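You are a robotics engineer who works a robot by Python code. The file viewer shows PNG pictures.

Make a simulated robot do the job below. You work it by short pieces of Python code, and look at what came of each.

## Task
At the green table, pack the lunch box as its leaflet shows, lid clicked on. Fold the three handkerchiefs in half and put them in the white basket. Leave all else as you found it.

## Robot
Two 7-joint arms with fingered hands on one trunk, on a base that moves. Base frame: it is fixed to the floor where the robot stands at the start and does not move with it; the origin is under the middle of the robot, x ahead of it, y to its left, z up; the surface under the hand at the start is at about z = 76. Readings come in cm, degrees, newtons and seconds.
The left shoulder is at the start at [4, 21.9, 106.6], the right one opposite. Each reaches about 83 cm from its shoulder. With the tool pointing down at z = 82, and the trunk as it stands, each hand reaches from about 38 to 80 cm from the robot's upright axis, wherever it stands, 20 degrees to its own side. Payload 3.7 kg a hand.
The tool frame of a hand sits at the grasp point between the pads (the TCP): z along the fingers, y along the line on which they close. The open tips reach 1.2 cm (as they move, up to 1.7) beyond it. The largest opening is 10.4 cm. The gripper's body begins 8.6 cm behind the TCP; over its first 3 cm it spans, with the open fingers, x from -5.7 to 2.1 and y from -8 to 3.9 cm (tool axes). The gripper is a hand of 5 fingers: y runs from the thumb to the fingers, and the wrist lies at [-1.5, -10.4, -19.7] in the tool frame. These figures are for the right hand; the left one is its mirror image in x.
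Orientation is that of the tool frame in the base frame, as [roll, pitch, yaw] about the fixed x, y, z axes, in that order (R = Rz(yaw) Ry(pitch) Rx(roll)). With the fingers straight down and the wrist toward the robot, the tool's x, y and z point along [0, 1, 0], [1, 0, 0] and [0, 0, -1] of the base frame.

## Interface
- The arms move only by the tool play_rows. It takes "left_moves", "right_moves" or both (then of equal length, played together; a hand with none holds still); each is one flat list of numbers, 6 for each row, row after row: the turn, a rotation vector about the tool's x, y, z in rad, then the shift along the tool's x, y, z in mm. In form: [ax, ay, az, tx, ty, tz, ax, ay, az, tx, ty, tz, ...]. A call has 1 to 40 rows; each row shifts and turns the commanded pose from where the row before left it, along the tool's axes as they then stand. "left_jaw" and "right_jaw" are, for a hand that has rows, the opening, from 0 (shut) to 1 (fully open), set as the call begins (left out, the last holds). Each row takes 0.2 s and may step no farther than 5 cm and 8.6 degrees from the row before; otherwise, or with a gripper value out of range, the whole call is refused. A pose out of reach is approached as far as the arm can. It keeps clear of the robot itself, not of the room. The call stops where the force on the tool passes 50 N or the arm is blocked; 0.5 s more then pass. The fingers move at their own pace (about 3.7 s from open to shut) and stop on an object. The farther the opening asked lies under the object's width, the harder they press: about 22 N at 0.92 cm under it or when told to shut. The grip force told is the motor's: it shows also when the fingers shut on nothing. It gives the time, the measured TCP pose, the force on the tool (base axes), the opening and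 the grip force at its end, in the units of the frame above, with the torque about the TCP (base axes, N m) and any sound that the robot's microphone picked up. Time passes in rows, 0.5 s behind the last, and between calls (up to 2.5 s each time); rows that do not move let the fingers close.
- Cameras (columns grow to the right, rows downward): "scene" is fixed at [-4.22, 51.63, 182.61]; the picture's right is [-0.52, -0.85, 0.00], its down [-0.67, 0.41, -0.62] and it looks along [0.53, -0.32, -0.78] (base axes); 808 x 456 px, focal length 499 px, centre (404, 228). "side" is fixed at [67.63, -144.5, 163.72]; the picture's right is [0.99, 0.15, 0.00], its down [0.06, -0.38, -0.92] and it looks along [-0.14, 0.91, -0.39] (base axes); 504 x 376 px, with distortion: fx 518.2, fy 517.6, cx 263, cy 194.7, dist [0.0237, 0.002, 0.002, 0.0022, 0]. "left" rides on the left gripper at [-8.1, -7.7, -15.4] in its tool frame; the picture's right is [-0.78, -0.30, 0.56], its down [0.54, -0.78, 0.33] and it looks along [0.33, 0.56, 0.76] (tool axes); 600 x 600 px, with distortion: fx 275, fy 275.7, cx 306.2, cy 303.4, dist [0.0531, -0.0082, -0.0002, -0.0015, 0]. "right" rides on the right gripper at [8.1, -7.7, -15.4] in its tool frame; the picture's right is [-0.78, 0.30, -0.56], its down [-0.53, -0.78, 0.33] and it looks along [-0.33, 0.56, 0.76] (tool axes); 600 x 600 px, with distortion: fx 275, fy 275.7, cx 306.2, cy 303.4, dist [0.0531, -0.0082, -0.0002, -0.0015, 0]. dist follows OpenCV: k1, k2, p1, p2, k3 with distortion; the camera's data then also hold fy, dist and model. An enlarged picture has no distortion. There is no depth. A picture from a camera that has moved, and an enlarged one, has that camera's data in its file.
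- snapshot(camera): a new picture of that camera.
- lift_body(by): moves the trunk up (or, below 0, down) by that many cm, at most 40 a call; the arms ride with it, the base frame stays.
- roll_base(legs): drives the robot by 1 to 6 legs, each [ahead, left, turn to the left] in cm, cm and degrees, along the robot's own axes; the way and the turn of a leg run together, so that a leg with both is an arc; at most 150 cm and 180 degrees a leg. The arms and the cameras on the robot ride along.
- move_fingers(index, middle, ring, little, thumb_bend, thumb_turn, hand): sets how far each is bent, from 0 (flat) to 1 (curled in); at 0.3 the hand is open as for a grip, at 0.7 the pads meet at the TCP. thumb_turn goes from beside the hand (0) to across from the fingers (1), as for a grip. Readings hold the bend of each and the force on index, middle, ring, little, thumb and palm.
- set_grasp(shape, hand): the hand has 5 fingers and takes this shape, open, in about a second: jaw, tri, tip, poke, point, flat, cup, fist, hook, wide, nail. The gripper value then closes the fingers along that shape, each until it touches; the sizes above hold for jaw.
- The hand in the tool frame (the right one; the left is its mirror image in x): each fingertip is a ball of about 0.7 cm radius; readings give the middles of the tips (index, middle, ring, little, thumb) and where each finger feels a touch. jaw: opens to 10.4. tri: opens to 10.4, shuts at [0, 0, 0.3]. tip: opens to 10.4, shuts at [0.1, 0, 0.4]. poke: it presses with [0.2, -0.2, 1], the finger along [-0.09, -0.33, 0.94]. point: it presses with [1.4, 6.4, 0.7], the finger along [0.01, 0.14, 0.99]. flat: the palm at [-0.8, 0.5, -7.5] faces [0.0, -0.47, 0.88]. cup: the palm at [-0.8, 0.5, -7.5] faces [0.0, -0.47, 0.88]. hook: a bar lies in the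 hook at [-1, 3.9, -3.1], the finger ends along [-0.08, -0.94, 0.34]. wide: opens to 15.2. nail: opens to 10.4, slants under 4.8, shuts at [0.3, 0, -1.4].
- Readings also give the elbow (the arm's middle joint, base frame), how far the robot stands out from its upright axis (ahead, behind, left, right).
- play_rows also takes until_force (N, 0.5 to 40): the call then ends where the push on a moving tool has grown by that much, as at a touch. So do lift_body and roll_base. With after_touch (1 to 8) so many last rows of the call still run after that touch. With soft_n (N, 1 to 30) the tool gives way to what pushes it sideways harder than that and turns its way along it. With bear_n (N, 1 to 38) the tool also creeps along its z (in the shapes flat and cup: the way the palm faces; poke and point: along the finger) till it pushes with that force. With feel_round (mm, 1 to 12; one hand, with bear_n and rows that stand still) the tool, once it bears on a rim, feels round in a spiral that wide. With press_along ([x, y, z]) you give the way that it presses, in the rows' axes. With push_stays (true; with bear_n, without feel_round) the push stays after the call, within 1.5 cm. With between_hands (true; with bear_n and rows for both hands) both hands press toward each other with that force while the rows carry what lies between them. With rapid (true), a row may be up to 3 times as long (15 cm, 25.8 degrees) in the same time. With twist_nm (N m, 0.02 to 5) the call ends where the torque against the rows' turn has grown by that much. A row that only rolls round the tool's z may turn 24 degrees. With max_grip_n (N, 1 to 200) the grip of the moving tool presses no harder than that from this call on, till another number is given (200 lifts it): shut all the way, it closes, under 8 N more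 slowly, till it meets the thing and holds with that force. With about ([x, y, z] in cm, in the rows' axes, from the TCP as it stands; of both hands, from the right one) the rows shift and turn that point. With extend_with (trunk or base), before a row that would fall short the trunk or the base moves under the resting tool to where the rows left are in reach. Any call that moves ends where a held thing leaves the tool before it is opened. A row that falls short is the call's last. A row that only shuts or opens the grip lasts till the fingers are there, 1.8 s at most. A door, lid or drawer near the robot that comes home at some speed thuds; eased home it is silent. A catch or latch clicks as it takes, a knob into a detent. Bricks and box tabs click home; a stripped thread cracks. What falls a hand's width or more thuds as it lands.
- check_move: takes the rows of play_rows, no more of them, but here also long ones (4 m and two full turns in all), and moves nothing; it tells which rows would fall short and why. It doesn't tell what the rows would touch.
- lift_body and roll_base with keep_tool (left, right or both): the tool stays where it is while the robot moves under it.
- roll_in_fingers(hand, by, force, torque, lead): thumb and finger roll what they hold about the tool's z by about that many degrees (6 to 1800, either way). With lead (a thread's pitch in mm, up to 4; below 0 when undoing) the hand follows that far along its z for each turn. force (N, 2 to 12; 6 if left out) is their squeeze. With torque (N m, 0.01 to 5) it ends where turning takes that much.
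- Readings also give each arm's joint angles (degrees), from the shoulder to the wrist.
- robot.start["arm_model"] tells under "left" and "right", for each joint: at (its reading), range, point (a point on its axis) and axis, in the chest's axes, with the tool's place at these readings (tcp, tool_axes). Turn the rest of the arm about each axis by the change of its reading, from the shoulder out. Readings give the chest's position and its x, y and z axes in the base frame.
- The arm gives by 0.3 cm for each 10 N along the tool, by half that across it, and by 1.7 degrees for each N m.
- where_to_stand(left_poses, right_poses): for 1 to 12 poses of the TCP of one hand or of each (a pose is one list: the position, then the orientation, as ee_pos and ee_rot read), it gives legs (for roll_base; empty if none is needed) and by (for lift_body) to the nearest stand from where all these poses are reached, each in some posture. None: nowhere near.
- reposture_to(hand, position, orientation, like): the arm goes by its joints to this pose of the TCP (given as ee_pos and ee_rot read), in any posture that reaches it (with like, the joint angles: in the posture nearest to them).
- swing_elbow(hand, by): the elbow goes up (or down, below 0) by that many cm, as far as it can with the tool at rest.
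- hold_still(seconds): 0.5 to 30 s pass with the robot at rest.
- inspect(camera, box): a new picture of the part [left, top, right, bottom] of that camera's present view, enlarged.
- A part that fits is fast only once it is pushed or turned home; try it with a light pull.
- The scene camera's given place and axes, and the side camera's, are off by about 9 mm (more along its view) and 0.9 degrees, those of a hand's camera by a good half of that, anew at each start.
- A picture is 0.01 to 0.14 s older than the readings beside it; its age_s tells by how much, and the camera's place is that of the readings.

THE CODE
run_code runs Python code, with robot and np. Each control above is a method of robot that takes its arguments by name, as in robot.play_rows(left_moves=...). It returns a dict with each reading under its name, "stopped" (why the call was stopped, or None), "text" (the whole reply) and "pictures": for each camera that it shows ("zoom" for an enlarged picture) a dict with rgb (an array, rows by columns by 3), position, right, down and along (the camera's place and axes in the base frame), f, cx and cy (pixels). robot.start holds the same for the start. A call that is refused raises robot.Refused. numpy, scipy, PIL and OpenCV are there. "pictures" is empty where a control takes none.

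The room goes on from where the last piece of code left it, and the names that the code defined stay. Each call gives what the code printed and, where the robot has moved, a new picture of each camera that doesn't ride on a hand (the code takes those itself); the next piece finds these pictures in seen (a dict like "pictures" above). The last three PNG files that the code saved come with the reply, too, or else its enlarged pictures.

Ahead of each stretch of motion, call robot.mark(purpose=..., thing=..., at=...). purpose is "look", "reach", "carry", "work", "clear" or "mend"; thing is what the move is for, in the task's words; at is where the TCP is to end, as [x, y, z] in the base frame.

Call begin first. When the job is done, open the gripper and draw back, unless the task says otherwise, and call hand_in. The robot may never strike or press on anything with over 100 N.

Request:
begin()

```text
The code runs in /workdir/runs/start0.
clock: 0.0
left_ee_pos: [55.07, 23.65, 91.56]
left_ee_rot: [-179.8, -0.2, 90.3]
left_ft_force: [0.0, 0.0, 0.0]
left_moment: [0.0, 0.0, 0.0]
left_width: 10.35
left_grip_force: 0.1
left_shape: jaw
left_bend: [0.3, 0.3, 0.3, 0.3, 0.3, 0.97]
left_finger forces: [0.0, 0.0, 0.0, 0.1, 0.0, 0.0]
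left_fingertips: [[-0.64, 5.9, 0.27], [1.08, 5.99, 0.43], [2.88, 6.04, 0.0], [4.31, 5.7, -1.85], [-0.09, -5.9, 0.22]]
left_joint angles: [54.3, 33.4, -26.7, 103.6, 37.9, -102.7, 30.5]
left_elbow: [26.9, 38.59, 92.19]
right_ee_pos: [45.79, -17.61, 91.47]
right_ee_rot: [179.8, -0.2, 90.4]
right_ft_force: [0.0, 0.0, 0.0]
right_moment: [0.0, 0.0, 0.0]
right_width: 10.38
right_grip_force: 0.1
right_shape: jaw
right_bend: [0.3, 0.3, 0.3, 0.3, 0.3, 0.97]
right_finger forces: [0.0, 0.1, 0.0, 0.0, 0.1, 0.0]
right_fingertips: [[0.58, 5.73, 0.32], [-1.1, 5.83, 0.44], [-2.82, 5.92, -0.05], [-4.31, 5.71, -1.97], [-0.06, -5.86, 0.25]]
right_joint angles: [87.7, 53.2, -77.2, 125.5, 60.0, -87.1, 70.1]
right_elbow: [24.6, -46.11, 106.22]
trunk travel left (down, up): [-30.3, 16.9]
robot x, y, heading: [-0.21, -0.09, 0.2]
stands out: [63.0, 40.0, 46.0, 53.0]
chest position: [0.2, 0.0, 106.49]
chest axes: [[1.0, 0.0, -0.0018], [0.0, 1.0, 0.0001], [0.0018, -0.0001, 1.0]]
at 0 s; pictures: scene, side
```

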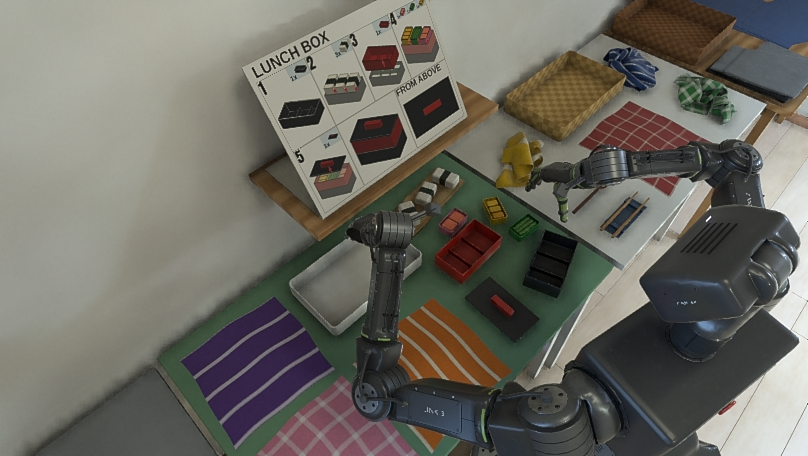

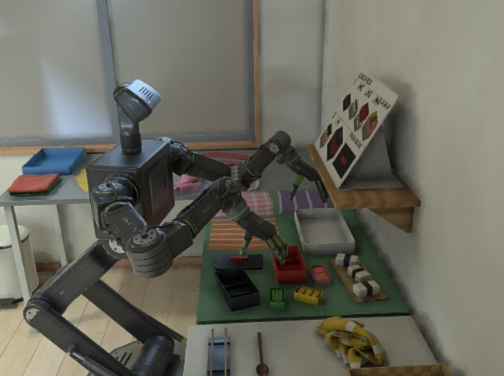

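```python
from PIL import Image
import json
def save(p,name):
    Image.fromarray(np.asarray(p['rgb']).astype(np.uint8)).save(name)
def insp(cam,box,name):
    r=robot.inspect(camera=cam,box=box); p=r['pictures']['zoom']; save(p,name); return p
p1=insp('scene',[240,0,470,225],'a1.png')
p2=insp('scene',[390,150,600,350],'a2.png')
p3=insp('side',[190,180,420,330],'a3.png')
print({k:v for k,v in p1.items() if k!='rgb'}, p1['rgb'].shape)
print(robot.start.keys())
print(robot.start['arm_model'])
for k,v in robot.start['pictures'].items(): print(k,{a:b for a,b in v.items() if a!='rgb'})
```

```text
{'position': array([ -4.22,  51.63, 182.61]), 'right': array([-0.5232, -0.8522,  0.    ]), 'down': array([-0.6682,  0.4102, -0.6206]), 'along': array([ 0.5289, -0.3247, -0.7841]), 'f': 1011.1, 'cx': 503.3, 'cy': 462.1, 'age_s': 0.07} (456, 808, 3)
dict_keys(['stopped', 'text', 'clock', 'left_ee_pos', 'left_ee_rot', 'left_ft_force', 'left_moment', 'left_width', 'left_grip_force', 'left_shape', 'left_bend', 'left_finger forces', 'left_fingertips', 'left_joint angles', 'left_elbow', 'right_ee_pos', 'right_ee_rot', 'right_ft_force', 'right_moment', 'right_width', 'right_grip_force', 'right_shape', 'right_bend', 'right_finger forces', 'right_fingertips', 'right_joint angles', 'right_elbow', 'trunk travel left (down, up)', 'robot x, y, heading', 'stands out', 'chest position', 'chest axes', 'pictures', 'arm_model'])
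{'left': {'at': [54.26, 33.4, -26.73, 103.64, 37.86, -102.72, 30.48], 'range': [[-66.0, 170.0], [-23.0, 147.0], [-147.0, 147.0], [2.0, 144.0], [-164.0, 164.0], [-115.0, 115.0], [-172.0, 172.0]], 'point': [[3.81, 15.07, 0.06], [3.81, 21.92, 0.06], [10.26, 27.16, -4.57], [26.77, 38.63, -14.2], [33.5, 34.89, -8.5], [44.28, 25.04, 5.03], [47.59, 25.08, 0.64]], 'axis': [[0.0, -1.0, 0.0001], [0.5827, 0.0001, 0.8127], [-0.6785, -0.5504, 0.4865], [0.1375, -0.7457, -0.652], [-0.5413, 0.4947, -0.6799], [-0.4005, -0.8627, -0.3088], [-0.6019, -0.0064, 0.7985]], 'slides': [False, False, False, False, False, False, False], 'tcp': [54.73, 23.68, -14.7], 'tool_axes': [[-0.0053, 1.0, 0.004], [1.0, 0.0053, 0.0002], [0.0002, 0.004, -1.0]]}, 'right': {'at': [87.66, 53.18, -77.19, 125.5, 60.02, -87.12, 70.15], 'range': [[-66.0, 170.0], [-23.0, 147.0], [-147.0, 147.0], [2.0, 144.0], [-164.0, 164.0], [-115.0, 115.0], [-172.0, 172.0]], 'point': [[3.81, -15.05, 0.07], [3.81, -21.9, 0.07], [9.5, -29.52, -0.15], [24.38, -46.13, -0.29], [29.03, -37.94, 1.48], [34.89, -19.21, 4.85], [38.22, -19.17, 0.48]], 'axis': [[0.0, -1.0, 0.0001], [-0.0389, -0.0001, -0.9992], [0.5989, -0.8005, -0.0233], [-0.1393, -0.1328, 0.9813], [0.2942, 0.9407, 0.169], [0.7494, -0.3368, 0.5701], [0.6072, 0.0063, -0.7945]], 'slides': [False, False, False, False, False, False, False], 'tcp': [45.45, -17.58, -14.8], 'tool_axes': [[-0.0061, 1.0, 0.0032], [1.0, 0.0061, 0.0068], [0.0068, 0.0033, -1.0]]}}
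scene {'position': array([ -4.22,  51.63, 182.61]), 'right': array([-0.5232, -0.8522,  0.    ]), 'down': array([-0.6682,  0.4102, -0.6206]), 'along': array([ 0.5289, -0.3247, -0.7841]), 'f': 498.9, 'cx': 404.0, 'cy': 228.0, 'age_s': 0.07}
right {'position': array([ 37.94,  -9.59, 106.87]), 'right': array([ 0.2991, -0.776 ,  0.5553]), 'down': array([-0.7725, -0.5386, -0.3365]), 'along': array([ 0.5602, -0.3282, -0.7606]), 'f': 275.0, 'cx': 306.2, 'cy': 303.4, 'fy': 275.7, 'dist': array([ 0.0531, -0.0082, -0.0002, -0.0015,  0.    ]), 'model': 'radial', 'age_s': 0.028}
left {'position': array([ 47.49,  15.31, 107.03]), 'right': array([-0.2935, -0.7756, -0.5588]), 'down': array([-0.7811,  0.5316, -0.3277]), 'along': array([ 0.5513,  0.3403, -0.7618]), 'f': 275.0, 'cx': 306.2, 'cy': 303.4, 'fy': 275.7, 'dist': array([ 0.0531, -0.0082, -0.0002, -0.0015,  0.    ]), 'model': 'radial', 'age_s': 0.024}
side {'position': array([  67.63, -144.5 ,  163.72]), 'right': array([0.9881, 0.1539, 0.    ]), 'down': array([ 0.0593, -0.3809, -0.9227]), 'along': array([-0.142 ,  0.9117, -0.3855]), 'f': 518.2, 'cx': 263.0, 'cy': 194.7, 'fy': 517.6, 'dist': array([0.0237, 0.002 , 0.002 , 0.0022, 0.    ]), 'model': 'radial', 'age_s': 0.075}
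at 0 s; pictures: a1.png, a2.png, a3.png
```

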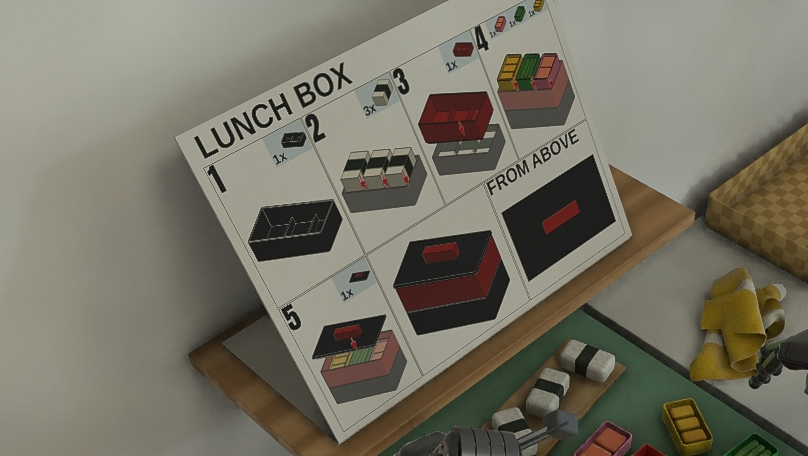

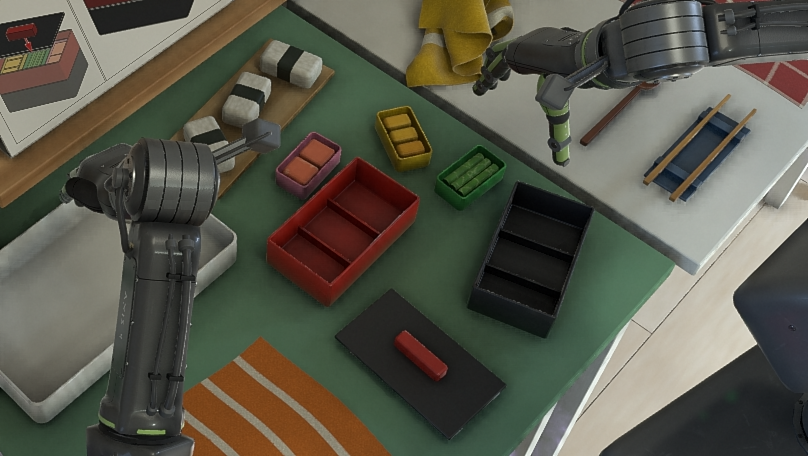

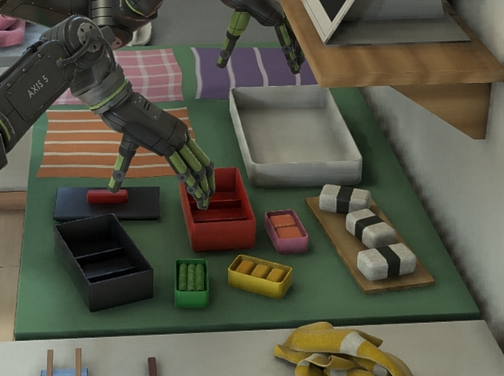

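```python
p1=insp('scene',[300,0,450,110],'a1.png')
r=robot.snapshot(camera='right'); R0=r['pictures']['right']; save(R0,'a2.png')
r=robot.snapshot(camera='left'); L0=r['pictures']['left']; save(L0,'a3.png')
```

```text
at 0 s; pictures: a1.png, a2.png, a3.png
```

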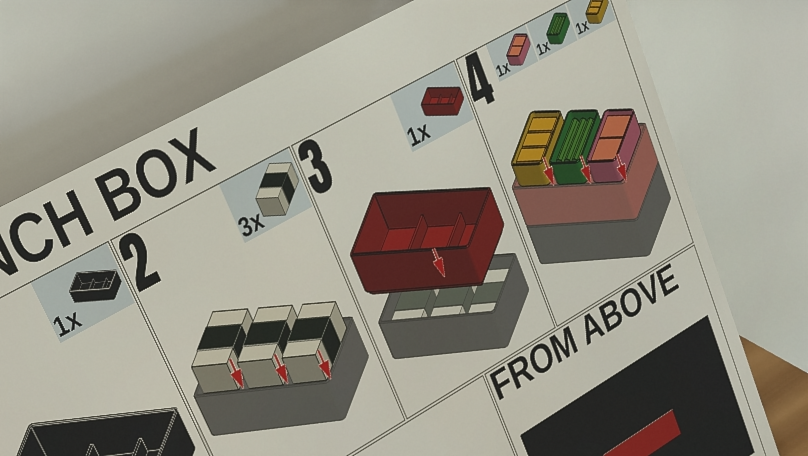

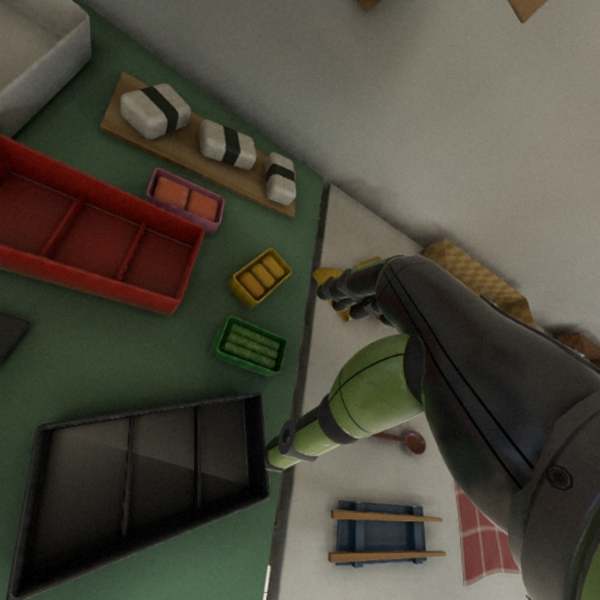

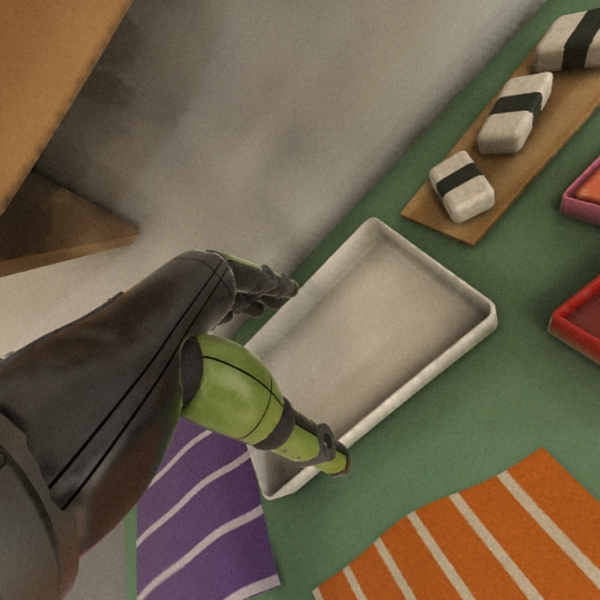

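```python
p1=insp('scene',[265,90,400,210],'a1.png')
p2=insp('scene',[380,5,460,75],'a2.png')
p3=insp('scene',[455,220,590,345],'a3.png')
```

```text
at 0 s; pictures: a1.png, a2.png, a3.png
```

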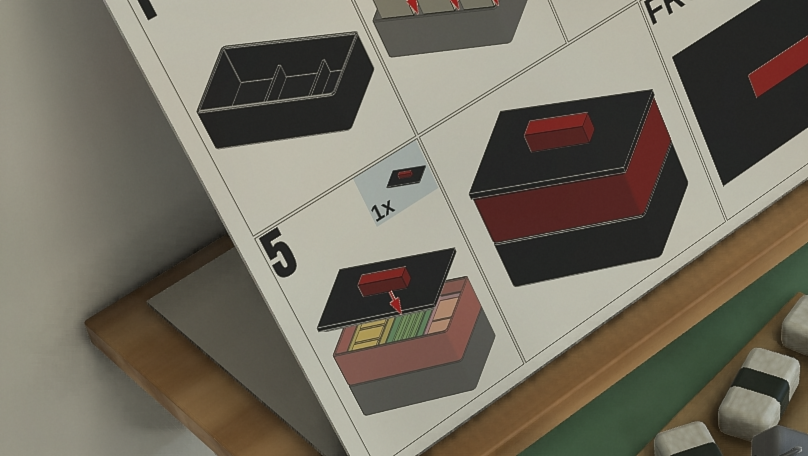

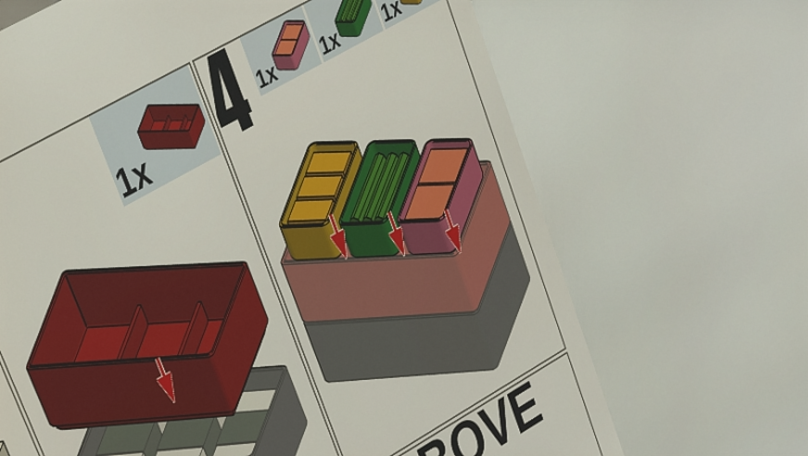

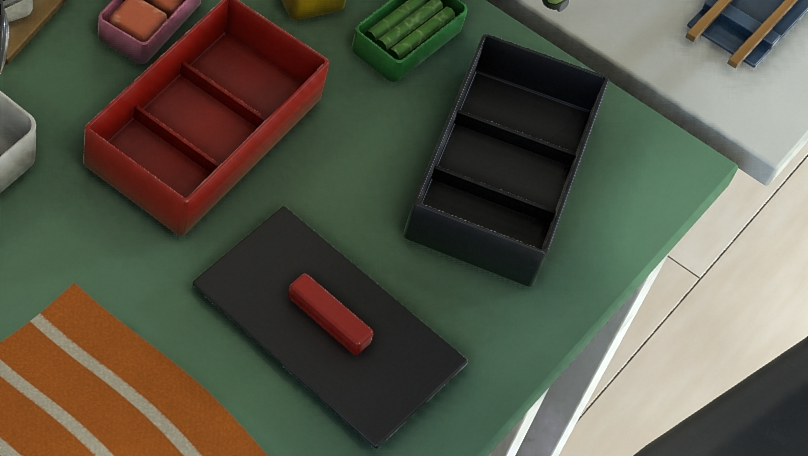

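```python
import cv2
from scipy.spatial.transform import Rotation as Rot
from scipy.optimize import least_squares
np.set_printoptions(precision=2,suppress=True,linewidth=150)
def camR(p): return np.array([p['right'],p['down'],p['along']]).T
def ray(p,u,v):
    fy=p.get('fy',p['f'])
    if p.get('dist') is not None:
        K=np.array([[p['f'],0,p['cx']],[0,fy,p['cy']],[0,0,1.]])
        x,y=cv2.undistortPoints(np.array([[[u,v]]],float),K,np.array(p['dist'],float))[0,0]
    else: x,y=(u-p['cx'])/p['f'],(v-p['cy'])/fy
    d=camR(p)@np.array([x,y,1.]); return np.array(p['position'],float),d/np.linalg.norm(d)
def hit(p,u,v,z):
    o,d=ray(p,u,v); return o+d*(z-o[2])/d[2]
def proj(p,X):
    X=np.atleast_2d(np.array(X,float)); c=(X-p['position'])@camR(p)
    fy=p.get('fy',p['f'])
    K=np.array([[p['f'],0,p['cx']],[0,fy,p['cy']],[0,0,1.]])
    D=np.array(p['dist'],float) if p.get('dist') is not None else np.zeros(5)
    return cv2.projectPoints(c.reshape(-1,1,3),np.zeros(3),np.zeros(3),K,D)[0].reshape(-1,2)
def tri(*obs):
    A=np.zeros((3,3));b=np.zeros(3);rs=[]
    for p,u,v in obs:
        o,d=ray(p,u,v);M=np.eye(3)-np.outer(d,d);A+=M;b+=M@o;rs.append((o,M))
    X=np.linalg.solve(A,b); return X,np.array([np.linalg.norm(M@(X-o)) for o,M in rs])
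Z={}
Z['sc_box']=p3
Z['r_black']=insp('right',[0,330,290,600],'a1.png')
Z['r_red']=insp('right',[0,60,320,380],'a2.png')
Z['side_box']=insp('side',[205,238,345,322],'a3.png')
for k,p in Z.items(): print(k,p['rgb'].shape,{a:b for a,b in p.items() if a!='rgb'})
```

```text
sc_box (456, 808, 3) {'position': array([ -4.22,  51.63, 182.61]), 'right': array([-0.52, -0.85,  0.  ]), 'down': array([-0.67,  0.41, -0.62]), 'along': array([ 0.53, -0.32, -0.78]), 'f': 1820.0, 'cx': -28.3, 'cy': 29.2, 'age_s': 0.07}
r_black (600, 600, 3) {'position': array([ 37.94,  -9.59, 106.87]), 'right': array([ 0.3 , -0.78,  0.56]), 'down': array([-0.77, -0.54, -0.34]), 'along': array([ 0.56, -0.33, -0.76]), 'f': 599.0, 'cx': 632.7, 'cy': -35.2, 'age_s': 0.028}
r_red (600, 600, 3) {'position': array([ 37.94,  -9.59, 106.87]), 'right': array([ 0.3 , -0.78,  0.56]), 'down': array([-0.77, -0.54, -0.34]), 'along': array([ 0.56, -0.33, -0.76]), 'f': 531.1, 'cx': 563.0, 'cy': 452.9, 'age_s': 0.028}
side_box (376, 504, 3) {'position': array([  67.63, -144.5 ,  163.72]), 'right': array([0.99, 0.15, 0.  ]), 'down': array([ 0.06, -0.38, -0.92]), 'along': array([-0.14,  0.91, -0.39]), 'f': 1868.1, 'cx': 209.1, 'cy': -118.8, 'age_s': 0.075}
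at 0 s; pictures: a1.png, a2.png, a3.png
```

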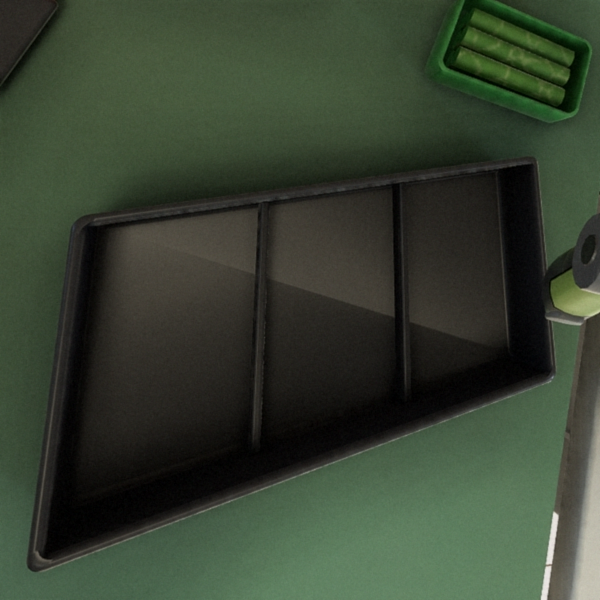

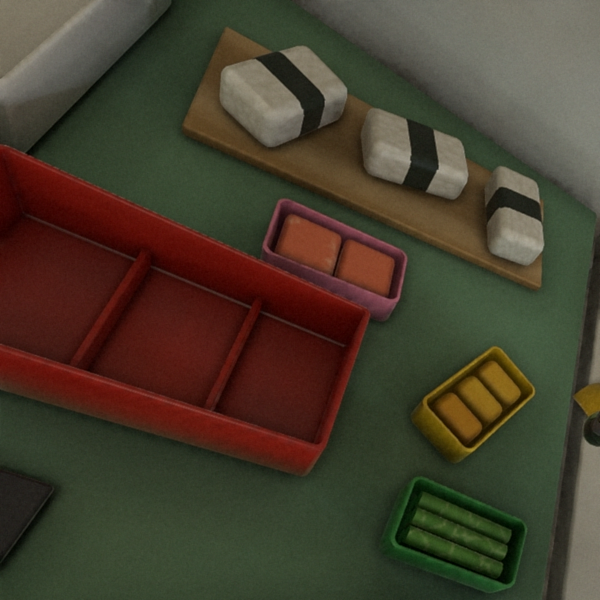

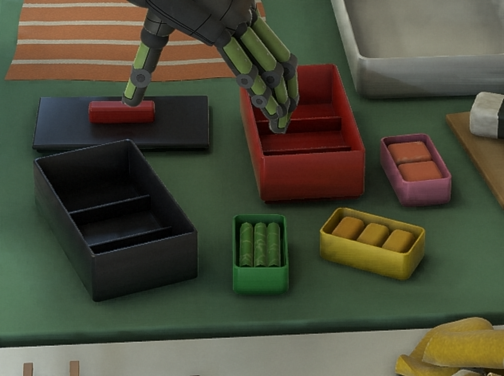

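```python
sc,rb,rr,sd=Z['sc_box'],Z['r_black'],Z['r_red'],Z['side_box']
pts={
'bk_far_right':[(sc,485,35),(rb,538,157),(sd,198,232)],
'bk_near_right':[(sc,608,79),(rb,555,380),(sd,93,255)],
'bk_near_left':[(sc,543,256),(rb,27,571),(sd,33,160)],
'bk_far_left':[(sc,415,206),(rb,74,214),(sd,131,138)],
'rd_far_right':[(sc,229,-4),(rr,371,310),(sd,366,150)],
'rd_near_right':[(sc,329,59),(rr,323,451),(sd,260,152)],
}
for k,o in pts.items():
    print(k,tri(*o), tri(*o[:2])[0], tri(o[0],o[2])[0], tri(*o[1:])[0])
Z['sc_food']=insp('scene',[390,155,545,250],'a1.png')
Z['l_food']=insp('left',[370,0,600,260],'a2.png')
Z['side_food']=insp('side',[300,245,405,320],'a3.png')
```

```text
bk_far_right (array([ 45.84, -20.52,  80.72]), array([1.28, 0.79, 1.59])) [ 43.92 -19.02  83.73] [ 46.21 -21.08  80.97] [ 46.3  -19.86  80.39]
bk_near_right (array([ 38.22, -24.9 ,  80.91]), array([1.33, 0.86, 1.63])) [ 37.31 -24.73  81.43] [ 38.66 -25.55  81.12] [ 38.64 -24.15  80.64]
bk_near_left (array([ 30.16, -11.44,  80.88]), array([1.41, 0.61, 1.6 ])) [ 29.32 -11.48  81.15] [ 30.46 -11.97  80.77] [ 30.72 -10.9   80.79]
bk_far_left (array([37.62, -6.92, 80.9 ]), array([1.51, 0.62, 1.72])) [36.63 -6.9  81.64] [37.93 -7.44 80.8 ] [38.19 -6.2  80.53]
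rd_far_right (array([58.16, -7.1 , 81.17]), array([1.26, 0.72, 1.59])) [56.19 -6.89 82.73] [58.46 -7.58 81.41] [58.93 -6.23 80.58]
rd_near_right (array([49.38, -9.33, 81.69]), array([1.09, 0.8 , 1.55])) [47.8  -9.04 83.33] [49.78 -9.79 81.86] [49.89 -8.62 81.15]
at 0 s; pictures: a1.png, a2.png, a3.png
```

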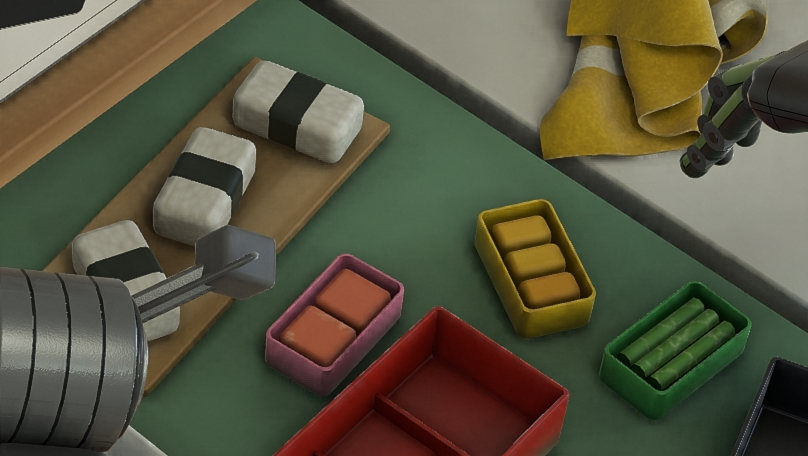

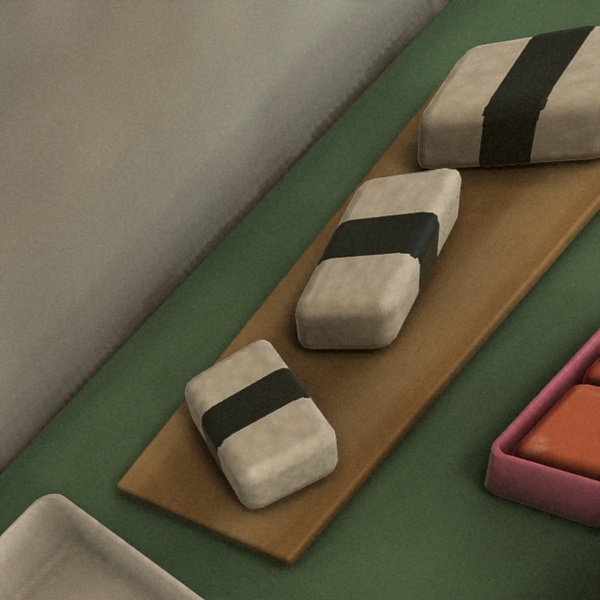

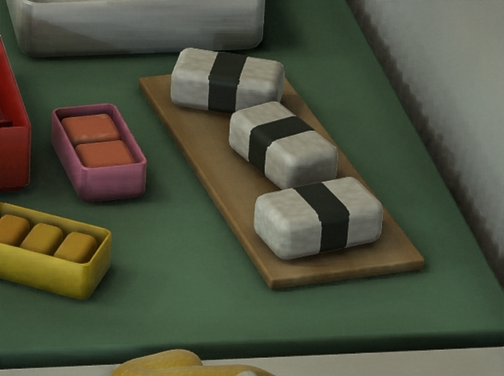

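```python
Z['sc_cloth']=insp('scene',[150,230,530,456],'a1.png')
Z['side_cloth']=insp('side',[195,165,375,270],'a2.png')
Z['side_shelf']=insp('side',[250,60,450,250],'a3.png')
```

```text
at 0 s; pictures: a1.png, a2.png, a3.png
```

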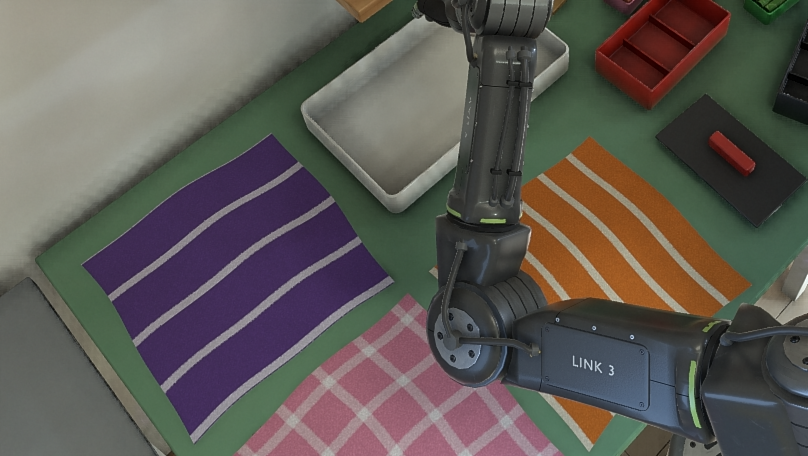

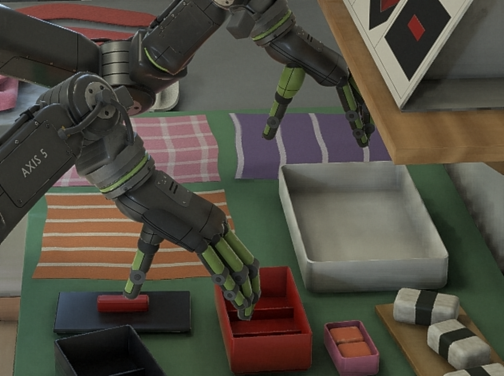

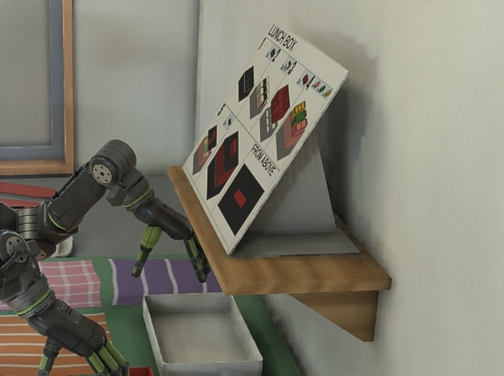

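```python
def Rm(rot): return Rot.from_euler('xyz',rot,degrees=True).as_matrix()
S=robot.start
def tips(r,h):
    return np.array(r[h+'_ee_pos'])+np.array(r[h+'_fingertips'])@Rm(r[h+'_ee_rot']).T
TR,TL=tips(S,'right'),tips(S,'left')
print(TR,TL)
from PIL import ImageDraw
def draw(p,name,pts=(),polys=(),scale=1,gain=1.0):
    a=np.asarray(p['rgb']).astype(float)
    if gain!=1: a=255*(a/255)**(1/gain)
    im=Image.fromarray(a.clip(0,255).astype(np.uint8))
    if scale!=1: im=im.resize((int(im.width*scale),int(im.height*scale)),Image.LANCZOS)
    d=ImageDraw.Draw(im)
    for P in polys:
        uv=(proj(p,P)+0.5)*scale-0.5
        d.line([tuple(x) for x in uv]+[tuple(uv[0])],fill=(0,255,255),width=1)
    for X in pts:
        u,v=(proj(p,X)[0]+0.5)*scale-0.5
        d.line([(u-4,v),(u+4,v)],fill=(255,0,255));d.line([(u,v-4),(u,v+4)],fill=(255,0,255))
    im.save(name)
Z['sc_rf']=insp('scene',[500,155,620,230],'a1.png'); draw(Z['sc_rf'],'a1.png',TR,gain=1.3)
Z['sd_rf']=insp('side',[225,215,309,278],'a2.png'); draw(Z['sd_rf'],'a2.png',TR,gain=1.3)
Z['sd_lf']=insp('side',[270,160,354,223],'a3.png'); draw(Z['sd_lf'],'a3.png',TL,gain=1.3)
print(proj(Z['sc_rf'],TR),proj(Z['sd_rf'],TR),proj(Z['sd_lf'],TL))
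```

```text
[[ 51.52 -16.99  91.17]
 [ 51.63 -18.67  91.05]
 [ 51.73 -20.39  91.53]
 [ 51.52 -21.89  93.44]
 [ 39.93 -17.71  91.2 ]] [[60.97 23.04 91.27]
 [61.05 24.76 91.11]
 [61.09 26.56 91.55]
 [60.75 27.98 93.41]
 [49.17 23.53 91.36]]
[[175.8  231.4 ]
 [205.24 215.85]
 [238.33 190.1 ]
 [279.54 146.82]
 [384.33 412.42]] [[306.34 246.83]
 [304.   266.9 ]
 [301.36 276.33]
 [292.91 255.69]
 [ 63.19 235.2 ]] [[286.96 252.15]
 [289.88 243.18]
 [292.6  224.73]
 [289.5  186.73]
 [ 88.24 235.29]]
at 0 s; pictures: a1.png, a2.png, a3.png
```

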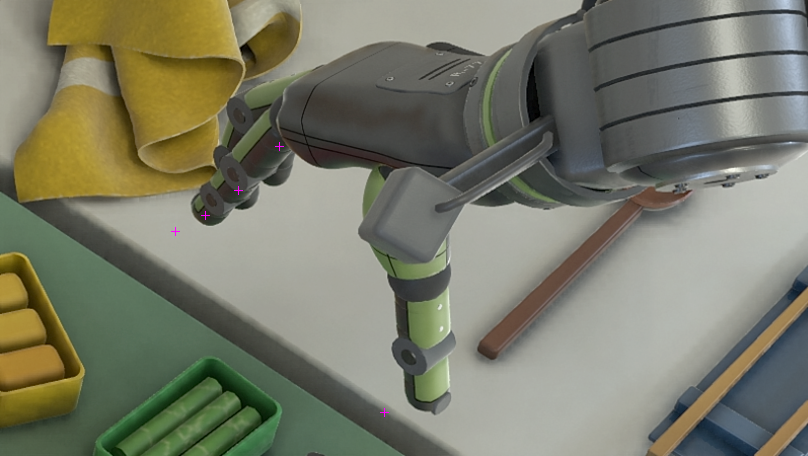

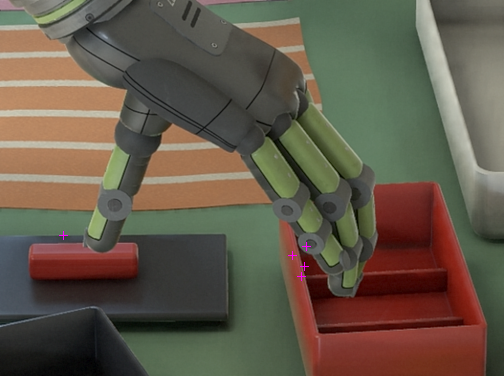

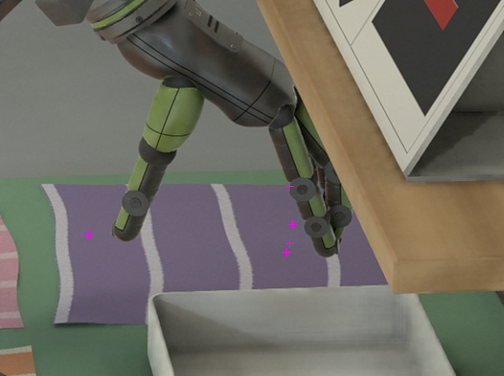

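```python
Z['r_f']=insp('right',[230,250,470,490],'a1.png'); draw(Z['r_f'],'a1.png',TR,gain=1.4)
Z['l_f']=insp('left',[170,250,410,490],'a2.png'); draw(Z['l_f'],'a2.png',TL,gain=1.4)
Z['l_b']=insp('left',[230,190,600,560],'a3.png'); draw(Z['l_b'],'a3.png',gain=1.3)
print(proj(Z['r_f'],TR),proj(Z['l_f'],TL))
```

```text
[[225.92  97.79]
 [263.76 125.41]
 [312.63 146.39]
 [387.6  157.16]
 [111.37 496.42]] [[302.97  97.02]
 [265.36 125.84]
 [216.62 149.48]
 [145.88 163.22]
 [423.01 500.7 ]]
at 0 s; pictures: a1.png, a2.png, a3.png
```

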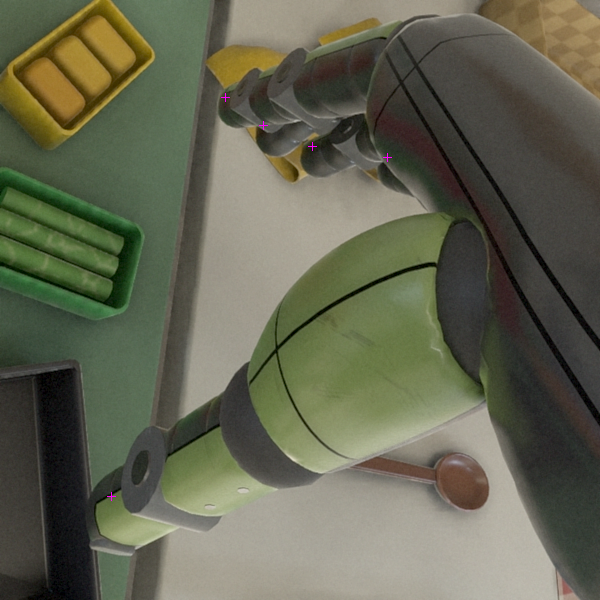

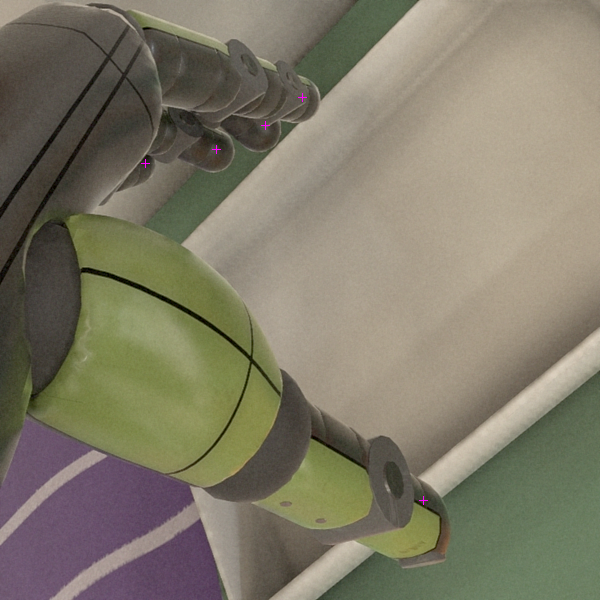

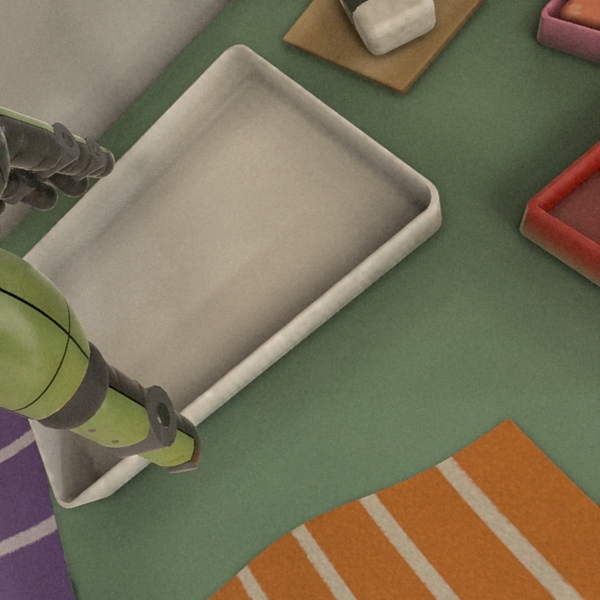

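```python
def camof(k): return {'sc':'scene','sd':'side','side':'side','r':'right','l':'left'}[k.split('_')[0]]
def corr(p,c):
    q=dict(p); R=camR(p); U,_,Vt=np.linalg.svd(R); R=U@Vt
    R2=R@Rot.from_rotvec(np.radians(c[:3])).as_matrix()
    q['position']=np.array(p['position'])+R@c[3:6]; q['right'],q['down'],q['along']=R2.T; return q
OB={
'bk_fr':[('sc_box',485,35),('r_black',538,157),('side_box',198,232)],
'bk_nr':[('sc_box',608,79),('r_black',555,380),('side_box',93,255)],
'bk_nl':[('sc_box',543,256),('r_black',27,571),('side_box',33,160)],
'bk_fl':[('sc_box',415,206),('r_black',74,214),('side_box',131,138)],
'rd_fr':[('sc_food',439,307),('r_red',371,310),('side_box',366,150)],
'rd_nr':[('sc_box',329,59),('r_red',323,451),('side_box',260,152)],
'rd_nl':[('sc_box',186,203),('side_box',240,66)],
'rd_fl':[('sc_box',84,127),('side_box',336,64),('l_b',528,204)],
'bd_fr':[('sc_food',254,58),('side_food',426,263)],
'bd_nr':[('sc_food',390,126),('r_red',541,285),('side_food',272,281)],
'bd_nl':[('r_red',182,125),('l_food',293,560),('side_food',139,78)],
'bd_fl':[('r_red',226,27),('l_food',117,486)],
'T_or_fr':[('sc_box',75,284),('l_b',510,419)],
'T_or_nr':[('side_cloth',32,278),('sc_cloth',751,286)],
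'T_or_nl':[('side_cloth',46,194),('sc_cloth',590,451)],
'T_or_fl':[('side_cloth',226,190),('sc_cloth',430,270)],
'T_pu_nr':[('side_cloth',235,179),('sc_cloth',394,280)],
'T_pu_nl':[('side_cloth',230,113),('sc_cloth',193,443)],
'lid_fr':[('sc_box',284,207),('r_red',56,487),('side_box',210,146)],
'lid_fl':[('sc_box',193,284),('side_box',208,96)],
'lid_nl':[('sc_box',376,445),('side_box',40,97)],
'lid_nr':[('sc_box',467,361),('side_box',33,146)],
}
KN=[(TR[4],'sc_rf',424,396,.35),(TR[0],'sc_rf',207,209,.3),(TR[4],'sd_rf',101,238,.35),(TR[2],'sd_rf',342,283,.3),(TL[4],'sd_lf',126,226,.4),(TL[0],'sd_lf',326,243,.4),
(TR[0],'r_f',238,108,.12),(TR[1],'r_f',276,136,.12),(TR[2],'r_f',321,156,.12),(TR[4],'r_f',122,516,.3),
(TL[0],'l_f',299,103,.12),(TL[1],'l_f',260,131,.12),(TL[2],'l_f',213,153,.12),(TL[4],'l_f',414,522,.3)]
cams=['scene','side','right','left']
names=list(OB)
def perp(p,u,v,X):
    o,d=ray(p,u,v); e=X-o; return e-d*(e@d)
def res(x):
    C={c:x[6*i:6*i+6] for i,c in enumerate(cams)}; zt=x[24]; P=x[25:].reshape(-1,3); r=[]
    Q={k:corr(Z[k],C[camof(k)]) for k in Z}
    for n,X in zip(names,P):
        for k,u,v in OB[n]: r+=list(perp(Q[k],u,v,X)/0.12)
        if n.startswith('T_'): r.append((X[2]-zt-0.1)/0.1)
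    for g in ['bk_','rd_','bd_','lid_']:
        zs=np.array([X[2] for n,X in zip(names,P) if n.startswith(g)]); r+=list((zs-zs.mean())/0.05)
    for X,k,u,v,s in KN: r+=list(perp(Q[k],u,v,X)/s)
    for c in cams:
        s=1 if c in('scene','side') else .55
        r+=list(C[c][:3]/(0.6*s))+list(C[c][3:]/(np.array([.6,.6,1.0])*s))
    r.append((zt-76)/1.0)
    return np.array(r)
P0=np.array([tri(*[(Z[k],u,v) for k,u,v in OB[n]])[0] for n in names])
sol=least_squares(res,np.r_[np.zeros(24),76,P0.ravel()],loss='soft_l1')
x=sol.x; CC={c:x[6*i:6*i+6] for i,c in enumerate(cams)}
print(CC,x[24],sol.cost)
PT=dict(zip(names,x[25:].reshape(-1,3)))
Q={k:corr(Z[k],CC[camof(k)]) for k in Z}
for n in names: print(n,PT[n],np.array([np.linalg.norm(perp(Q[k],u,v,PT[n])) for k,u,v in OB[n]]))
for X,k,u,v,s in KN: print(k,perp(Q[k],u,v,X))
```

```text
{'scene': array([-0.04, -0.51,  0.72, -0.15,  0.15,  0.97]), 'side': array([-0.09, -0.68,  0.06, -0.12, -0.13,  0.7 ]), 'right': array([-0.08, -0.19, -0.36, -0.26, -0.31,  0.04]), 'left': array([ 0.05, -0.07, -0.26,  0.11, -0.17,  0.43])} 75.99054227380387 19.085529231684873
bk_fr [ 45.33 -19.66  80.39] [0.04 0.03 0.04]
bk_nr [ 37.78 -24.15  80.4 ] [0.05 0.06 0.07]
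bk_nl [ 29.63 -10.73  80.37] [0.07 0.03 0.14]
bk_fl [37.11 -6.14 80.39] [0.17 0.14 0.01]
rd_fr [57.38 -6.29 81.18] [0.09 0.05 0.13]
rd_nr [48.84 -8.54 81.22] [0.2  0.06 0.25]
rd_nl [44.75  6.71 81.2 ] [0.02 0.03]
rd_fl [53.39  8.87 81.17] [0.04 0.15 0.04]
bd_fr [ 82.04 -11.15  76.77] [0.04 0.08]
bd_nr [ 72.82 -14.69  76.79] [0.05 0.08 0.03]
bd_nl [63.68  8.41 76.79] [0.05 0.07 0.05]
bd_fl [72.87 12.01 76.78] [0.02 0.02]
T_or_fr [46.03 14.42 76.09] [0.02 0.02]
T_or_nr [21.24 10.   76.08] [0.01 0.01]
T_or_nl [16.61 34.17 76.01] [0.12 0.09]
T_or_fl [41.46 38.75 76.12] [0.07 0.05]
T_pu_nr [42.37 42.62 76.14] [0.13 0.13]
T_pu_nl [38.05 67.26 76.09] [0.01 0.  ]
lid_fr [43.06 -0.66 76.97] [0.07 0.02 0.09]
lid_fl [41.46  8.15 76.98] [0.03 0.02]
lid_nl [26.02  5.38 77.  ] [0.09 0.1 ]
lid_nr [27.51 -3.27 76.99] [0.02 0.02]
sc_rf [ 0.03 -0.06  0.06]
sc_rf [-0.22 -0.04 -0.11]
sd_rf [0.06 0.09 0.13]
sd_rf [-0.03  0.15  0.26]
sd_lf [ 0.13 -0.14 -0.37]
sd_lf [ 0.12 -0.14 -0.35]
r_f [ 0.02  0.05 -0.01]
r_f [ 0.03  0.06 -0.02]
r_f [ 0.02 -0.04  0.05]
r_f [ 0.13  0.03 -0.  ]
l_f [ 0.01 -0.04 -0.01]
l_f [-0.02 -0.03 -0.03]
l_f [-0.04  0.06  0.01]
l_f [ 0.   -0.12 -0.06]
at 0 s; pictures: none, as the robot has not moved
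```

```python
def T(*o): 
    X,e=tri(*[(Q[k],u,v) for k,u,v in o]); return X,e.max().round(2)
def H(k,u,v,z): return hit(Q[k],u,v,z)
print('pink',T(('sc_food',346,252),('r_red',411,252),('side_food',146,160)),T(('sc_food',406,286),('r_red',398,303),('side_food',80,170)),T(('sc_food',324,372),('side_food',49,108)),T(('sc_food',263,333),('r_red',278,196),('side_food',113,102)))
print('yellow',T(('sc_food',476,211),('r_red',499,344),('side_box',427,229)),T(('sc_food',549,197),('r_red',538,388),('side_box',408,258)),T(('sc_food',598,297),('r_red',461,455),('side_box',318,233)),T(('sc_food',523,314),('r_red',418,402),('side_box',339,205)))
print('green',T(('sc_food',696,279),('r_red',530,520),('side_box',290,268)),T(('sc_food',754,321),('r_red',514,592),('side_box',232,268)),T(('sc_food',657,400),('r_red',390,543),('side_box',233,214)),T(('sc_food',600,354),('r_red',415,473),('side_box',287,214)))
print('bk div',T(('sc_box',458,112),('r_black',398,184)),T(('sc_box',575,155),('r_black',408,400)),T(('sc_box',437,169),('r_black',263,203)),T(('sc_box',554,213),('r_black',256,448)))
print('bk div side',T(('sc_box',437,169),('r_black',263,203),('side_box',150,195)))
print('rd div',T(('sc_box',185,64),('r_red',259,297)),T(('sc_box',140,108),('r_red',146,251),('side_box',342,117)))
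print('handle',T(('sc_box',303,273),('side_box',155,107)),T(('sc_box',289,288),('side_box',153,100)),T(('sc_box',359,345),('side_box',90,101)),T(('sc_box',374,330),('side_box',88,108)))
print('basket',T(('sc_cloth',394,200),('l_b',64,507),('side_cloth',278,165)),T(('sc_cloth',570,43),('l_b',440,190),('side_cloth',305,264)),T(('l_b',240,43),('side_cloth',450,260)),T(('sc_cloth',299,105),('side_cloth',403,164)))
Q['scene0']=corr(S['pictures']['scene'],CC['scene']); Q['side0']=corr(S['pictures']['side'],CC['side'])
print('shelf',T(('scene0',498,106),('side_shelf',223,281)),T(('scene0',320,237),('side_shelf',168,167)))
print('table', H('scene0',157,357,76),H('scene0',612,265,76),H('scene0',441,153,76))
```

```text
pink (array([64.77, -5.64, 78.89]), np.float64(0.1)) (array([60.81, -7.01, 78.73]), np.float64(0.16)) (array([58.26,  0.35, 78.72]), np.float64(0.17)) (array([62.27,  1.71, 78.7 ]), np.float64(0.19))
yellow (array([ 63.24, -13.71,  78.71]), np.float64(0.1)) (array([ 62.  , -17.81,  78.64]), np.float64(0.2)) (array([ 54.46, -15.32,  78.54]), np.float64(0.3)) (array([ 55.76, -11.25,  78.66]), np.float64(0.13))
green (array([ 52.84, -20.91,  78.69]), np.float64(0.14)) (array([ 48.45, -21.62,  78.74]), np.float64(0.18)) (array([ 47.34, -13.83,  78.58]), np.float64(0.12)) (array([ 51.59, -13.18,  78.56]), np.float64(0.09))
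bk div (array([ 42.16, -14.98,  78.3 ]), np.float64(0.01)) (array([ 35.31, -19.54,  77.87]), np.float64(0.04)) (array([ 39.52, -10.79,  77.9 ]), np.float64(0.09)) (array([ 32.67, -15.15,  77.7 ]), np.float64(0.08))
bk div side (array([ 39.58, -10.82,  77.79]), np.float64(0.13))
rd div (array([55.6 , -1.31, 78.56]), np.float64(0.02)) (array([54.35,  3.61, 78.42]), np.float64(0.19))
handle (array([37.55,  2.35, 78.71]), np.float64(0.02)) (array([37.13,  3.76, 78.63]), np.float64(0.03)) (array([31.47,  2.6 , 78.68]), np.float64(0.04)) (array([31.69,  1.15, 78.8 ]), np.float64(0.11))
basket (array([48.97, 38.73, 80.47]), np.float64(0.29)) (array([55.65, 10.89, 80.74]), np.float64(0.64)) (array([72.22, 14.83, 80.17]), np.float64(0.11)) (array([65.94, 42.65, 80.24]), np.float64(0.18))
shelf (array([ 65.19, -15.62, 108.19]), np.float64(0.02)) (array([ 53.21,  36.02, 107.81]), np.float64(0.07))
table [66.52 75.5  76.  ] [ 29.68 -29.39  76.  ] [ 86.92 -16.2   76.  ]
at 0 s; pictures: none, as the robot has not moved
```

```python
def ins(k,cam,box,name=None,**kw):
    r=robot.inspect(camera=cam,box=box); Z[k]=r['pictures']['zoom']; Q[k]=corr(Z[k],CC[cam])
    if name: draw(Q[k],name,**kw)
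    return Q[k]
ins('side_base','side',[20,130,260,376],'a1.png',gain=1.6,scale=1.5)
ins('sc_base','scene',[480,230,808,456],'a2.png',gain=1.5)
ins('side_sh2','side',[325,175,430,245],'a3.png',gain=1.2,scale=1.5)
```

```text
at 0 s; pictures: a1.png, a2.png, a3.png
```

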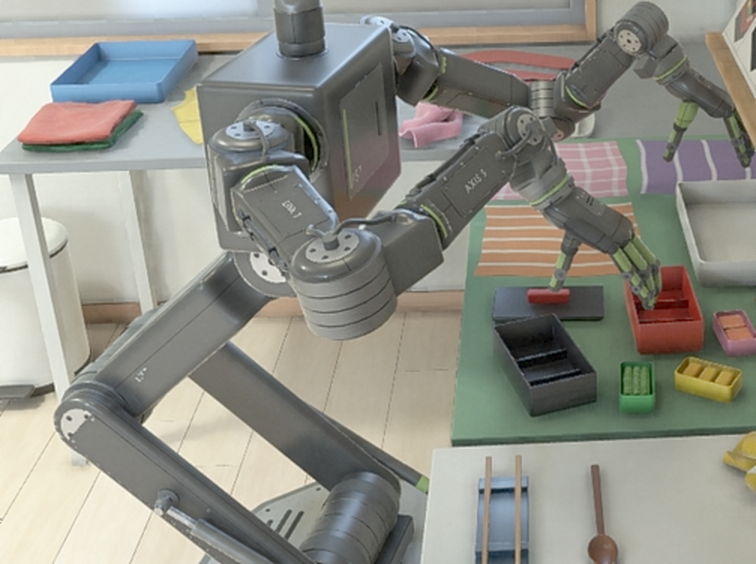

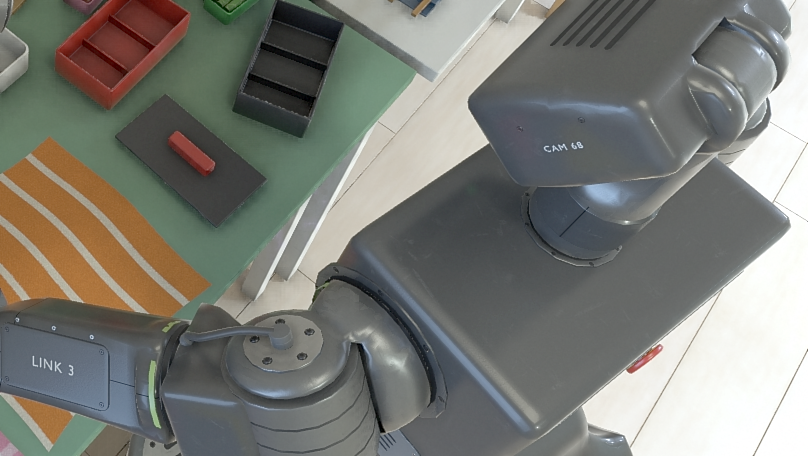

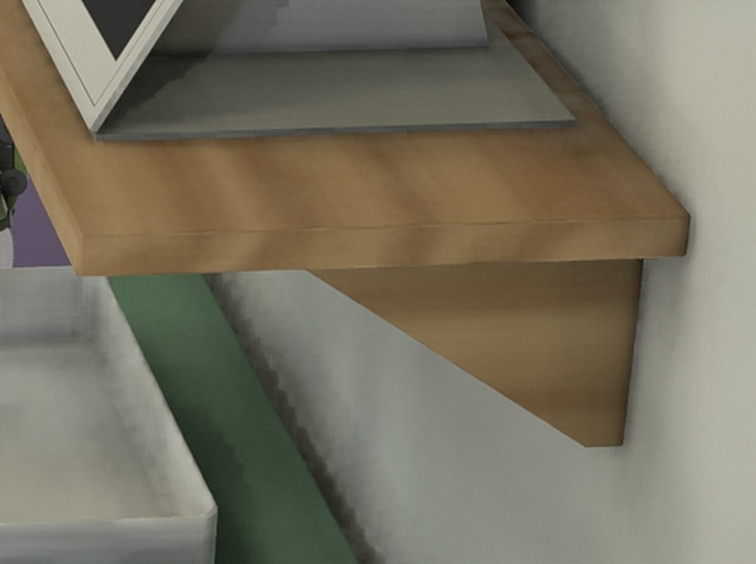

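```python
print('legs',H('sc_base',252,298,0),H('sc_base',286,279,0))
print('table edge',H('sc_base',416,72,76),H('sc_base',200,300,76),H('sc_base',50,452,76))
def hitplane(p,u,v,P,n):
    o,d=ray(p,u,v); return o+d*((np.array(P)-o)@n)/(d@n)
th=np.radians(13.1); ex=np.array([np.cos(th),np.sin(th),0]); ey=np.array([-np.sin(th),np.cos(th),0])
P=[65.19,-15.62,108.19]
for uv in [(83,237),(80,276),(690,215),(686,256)]: print('shelf',hitplane(Q['side_sh2'],uv[0]/1.5,uv[1]/1.5,P,ey))
for off in (4,8):
  for uv in [(307,270),(585,446),(622,445)]: print('bracket',off,hitplane(Q['side_sh2'],uv[0]/1.5,uv[1]/1.5,P+ey*off,ey))
for uv in [(350,475),(400,490),(412,520),(262,505)]: print('base',[hit(Q['side_base'],uv[0]/1.5,uv[1]/1.5,z) for z in (20,30,40)])
print('chest front', [hitplane(Q['side_base'],uv[0]/1.5,uv[1]/1.5,[0,15,0],np.array([0,1.,0])) for uv in [(392,30),(400,180)]])
def boxpolys(c,yaw,L,W,z0,z1):
    a=np.radians(yaw); u=np.array([np.cos(a),np.sin(a),0]); v=np.array([-np.sin(a),np.cos(a),0])
    cs=[np.array([c[0],c[1],0])+u*L/2*i+v*W/2*j for i,j in[(1,1),(1,-1),(-1,-1),(-1,1)]]
    return [np.array([q+[0,0,z] for q in cs]) for z in (z0,z1)]+[np.array([q+[0,0,z0],q+[0,0,z1]]) for q in cs]
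# silhouettes of rice: band corner points
print('C band',T(('sc_food',296,71),('side_food',322,183)),T(('sc_food',272,117),('side_food',297,188)))
print('A',T(('r_red',256,57),('l_food',204,410),('side_food',218,53)))
ins('sc_rice','scene',[390,160,470,220],'a1.png',gain=1.1)
ins('r_rice','right',[105,70,305,220],'a2.png',gain=1.3)
ins('l_rice','left',[420,0,600,230],'a3.png',gain=1.3)
```

```text
legs [ 33.35 -24.86   0.  ] [ 32.78 -32.66   0.  ]
table edge [ 29.3  -29.61  76.  ] [20.64 11.95 76.  ] [16.43 34.21 76.  ]
shelf [ 65.6  -15.52 107.62]
shelf [ 65.57 -15.53 106.05]
shelf [ 87.83 -10.35 107.75]
shelf [ 87.87 -10.34 106.08]
bracket 4 [ 74.09  -9.44 104.16]
bracket 4 [85.46 -6.8  96.16]
bracket 4 [86.91 -6.46 96.15]
bracket 8 [ 74.29  -5.29 102.32]
bracket 8 [86.02 -2.56 94.08]
bracket 8 [87.51 -2.21 94.07]
base [array([-10.9 ,  29.38,  20.  ]), array([-5.45, 17.31, 30.  ]), array([ 0.01,  5.25, 40.  ])]
base [array([-0.17, 26.68, 20.  ]), array([ 4.54, 14.81, 30.  ]), array([ 9.24,  2.93, 40.  ])]
base [array([ 4.6 , 19.09, 20.  ]), array([ 8.97,  7.74, 30.  ]), array([13.35, -3.61, 40.  ])]
base [array([-23.7 ,  18.67,  20.  ]), array([-17.36,   7.35,  30.  ]), array([-11.01,  -3.97,  40.  ])]
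chest front [array([  9.45,  15.  , 112.73]), array([ 8.87, 15.  , 88.83])]
C band (array([75.81, -9.94, 81.17]), np.float64(0.33)) (array([74.62, -7.67, 79.39]), np.float64(0.53))
A (array([69.43,  7.7 , 80.05]), np.float64(1.03))
at 0 s; pictures: a1.png, a2.png, a3.png
```

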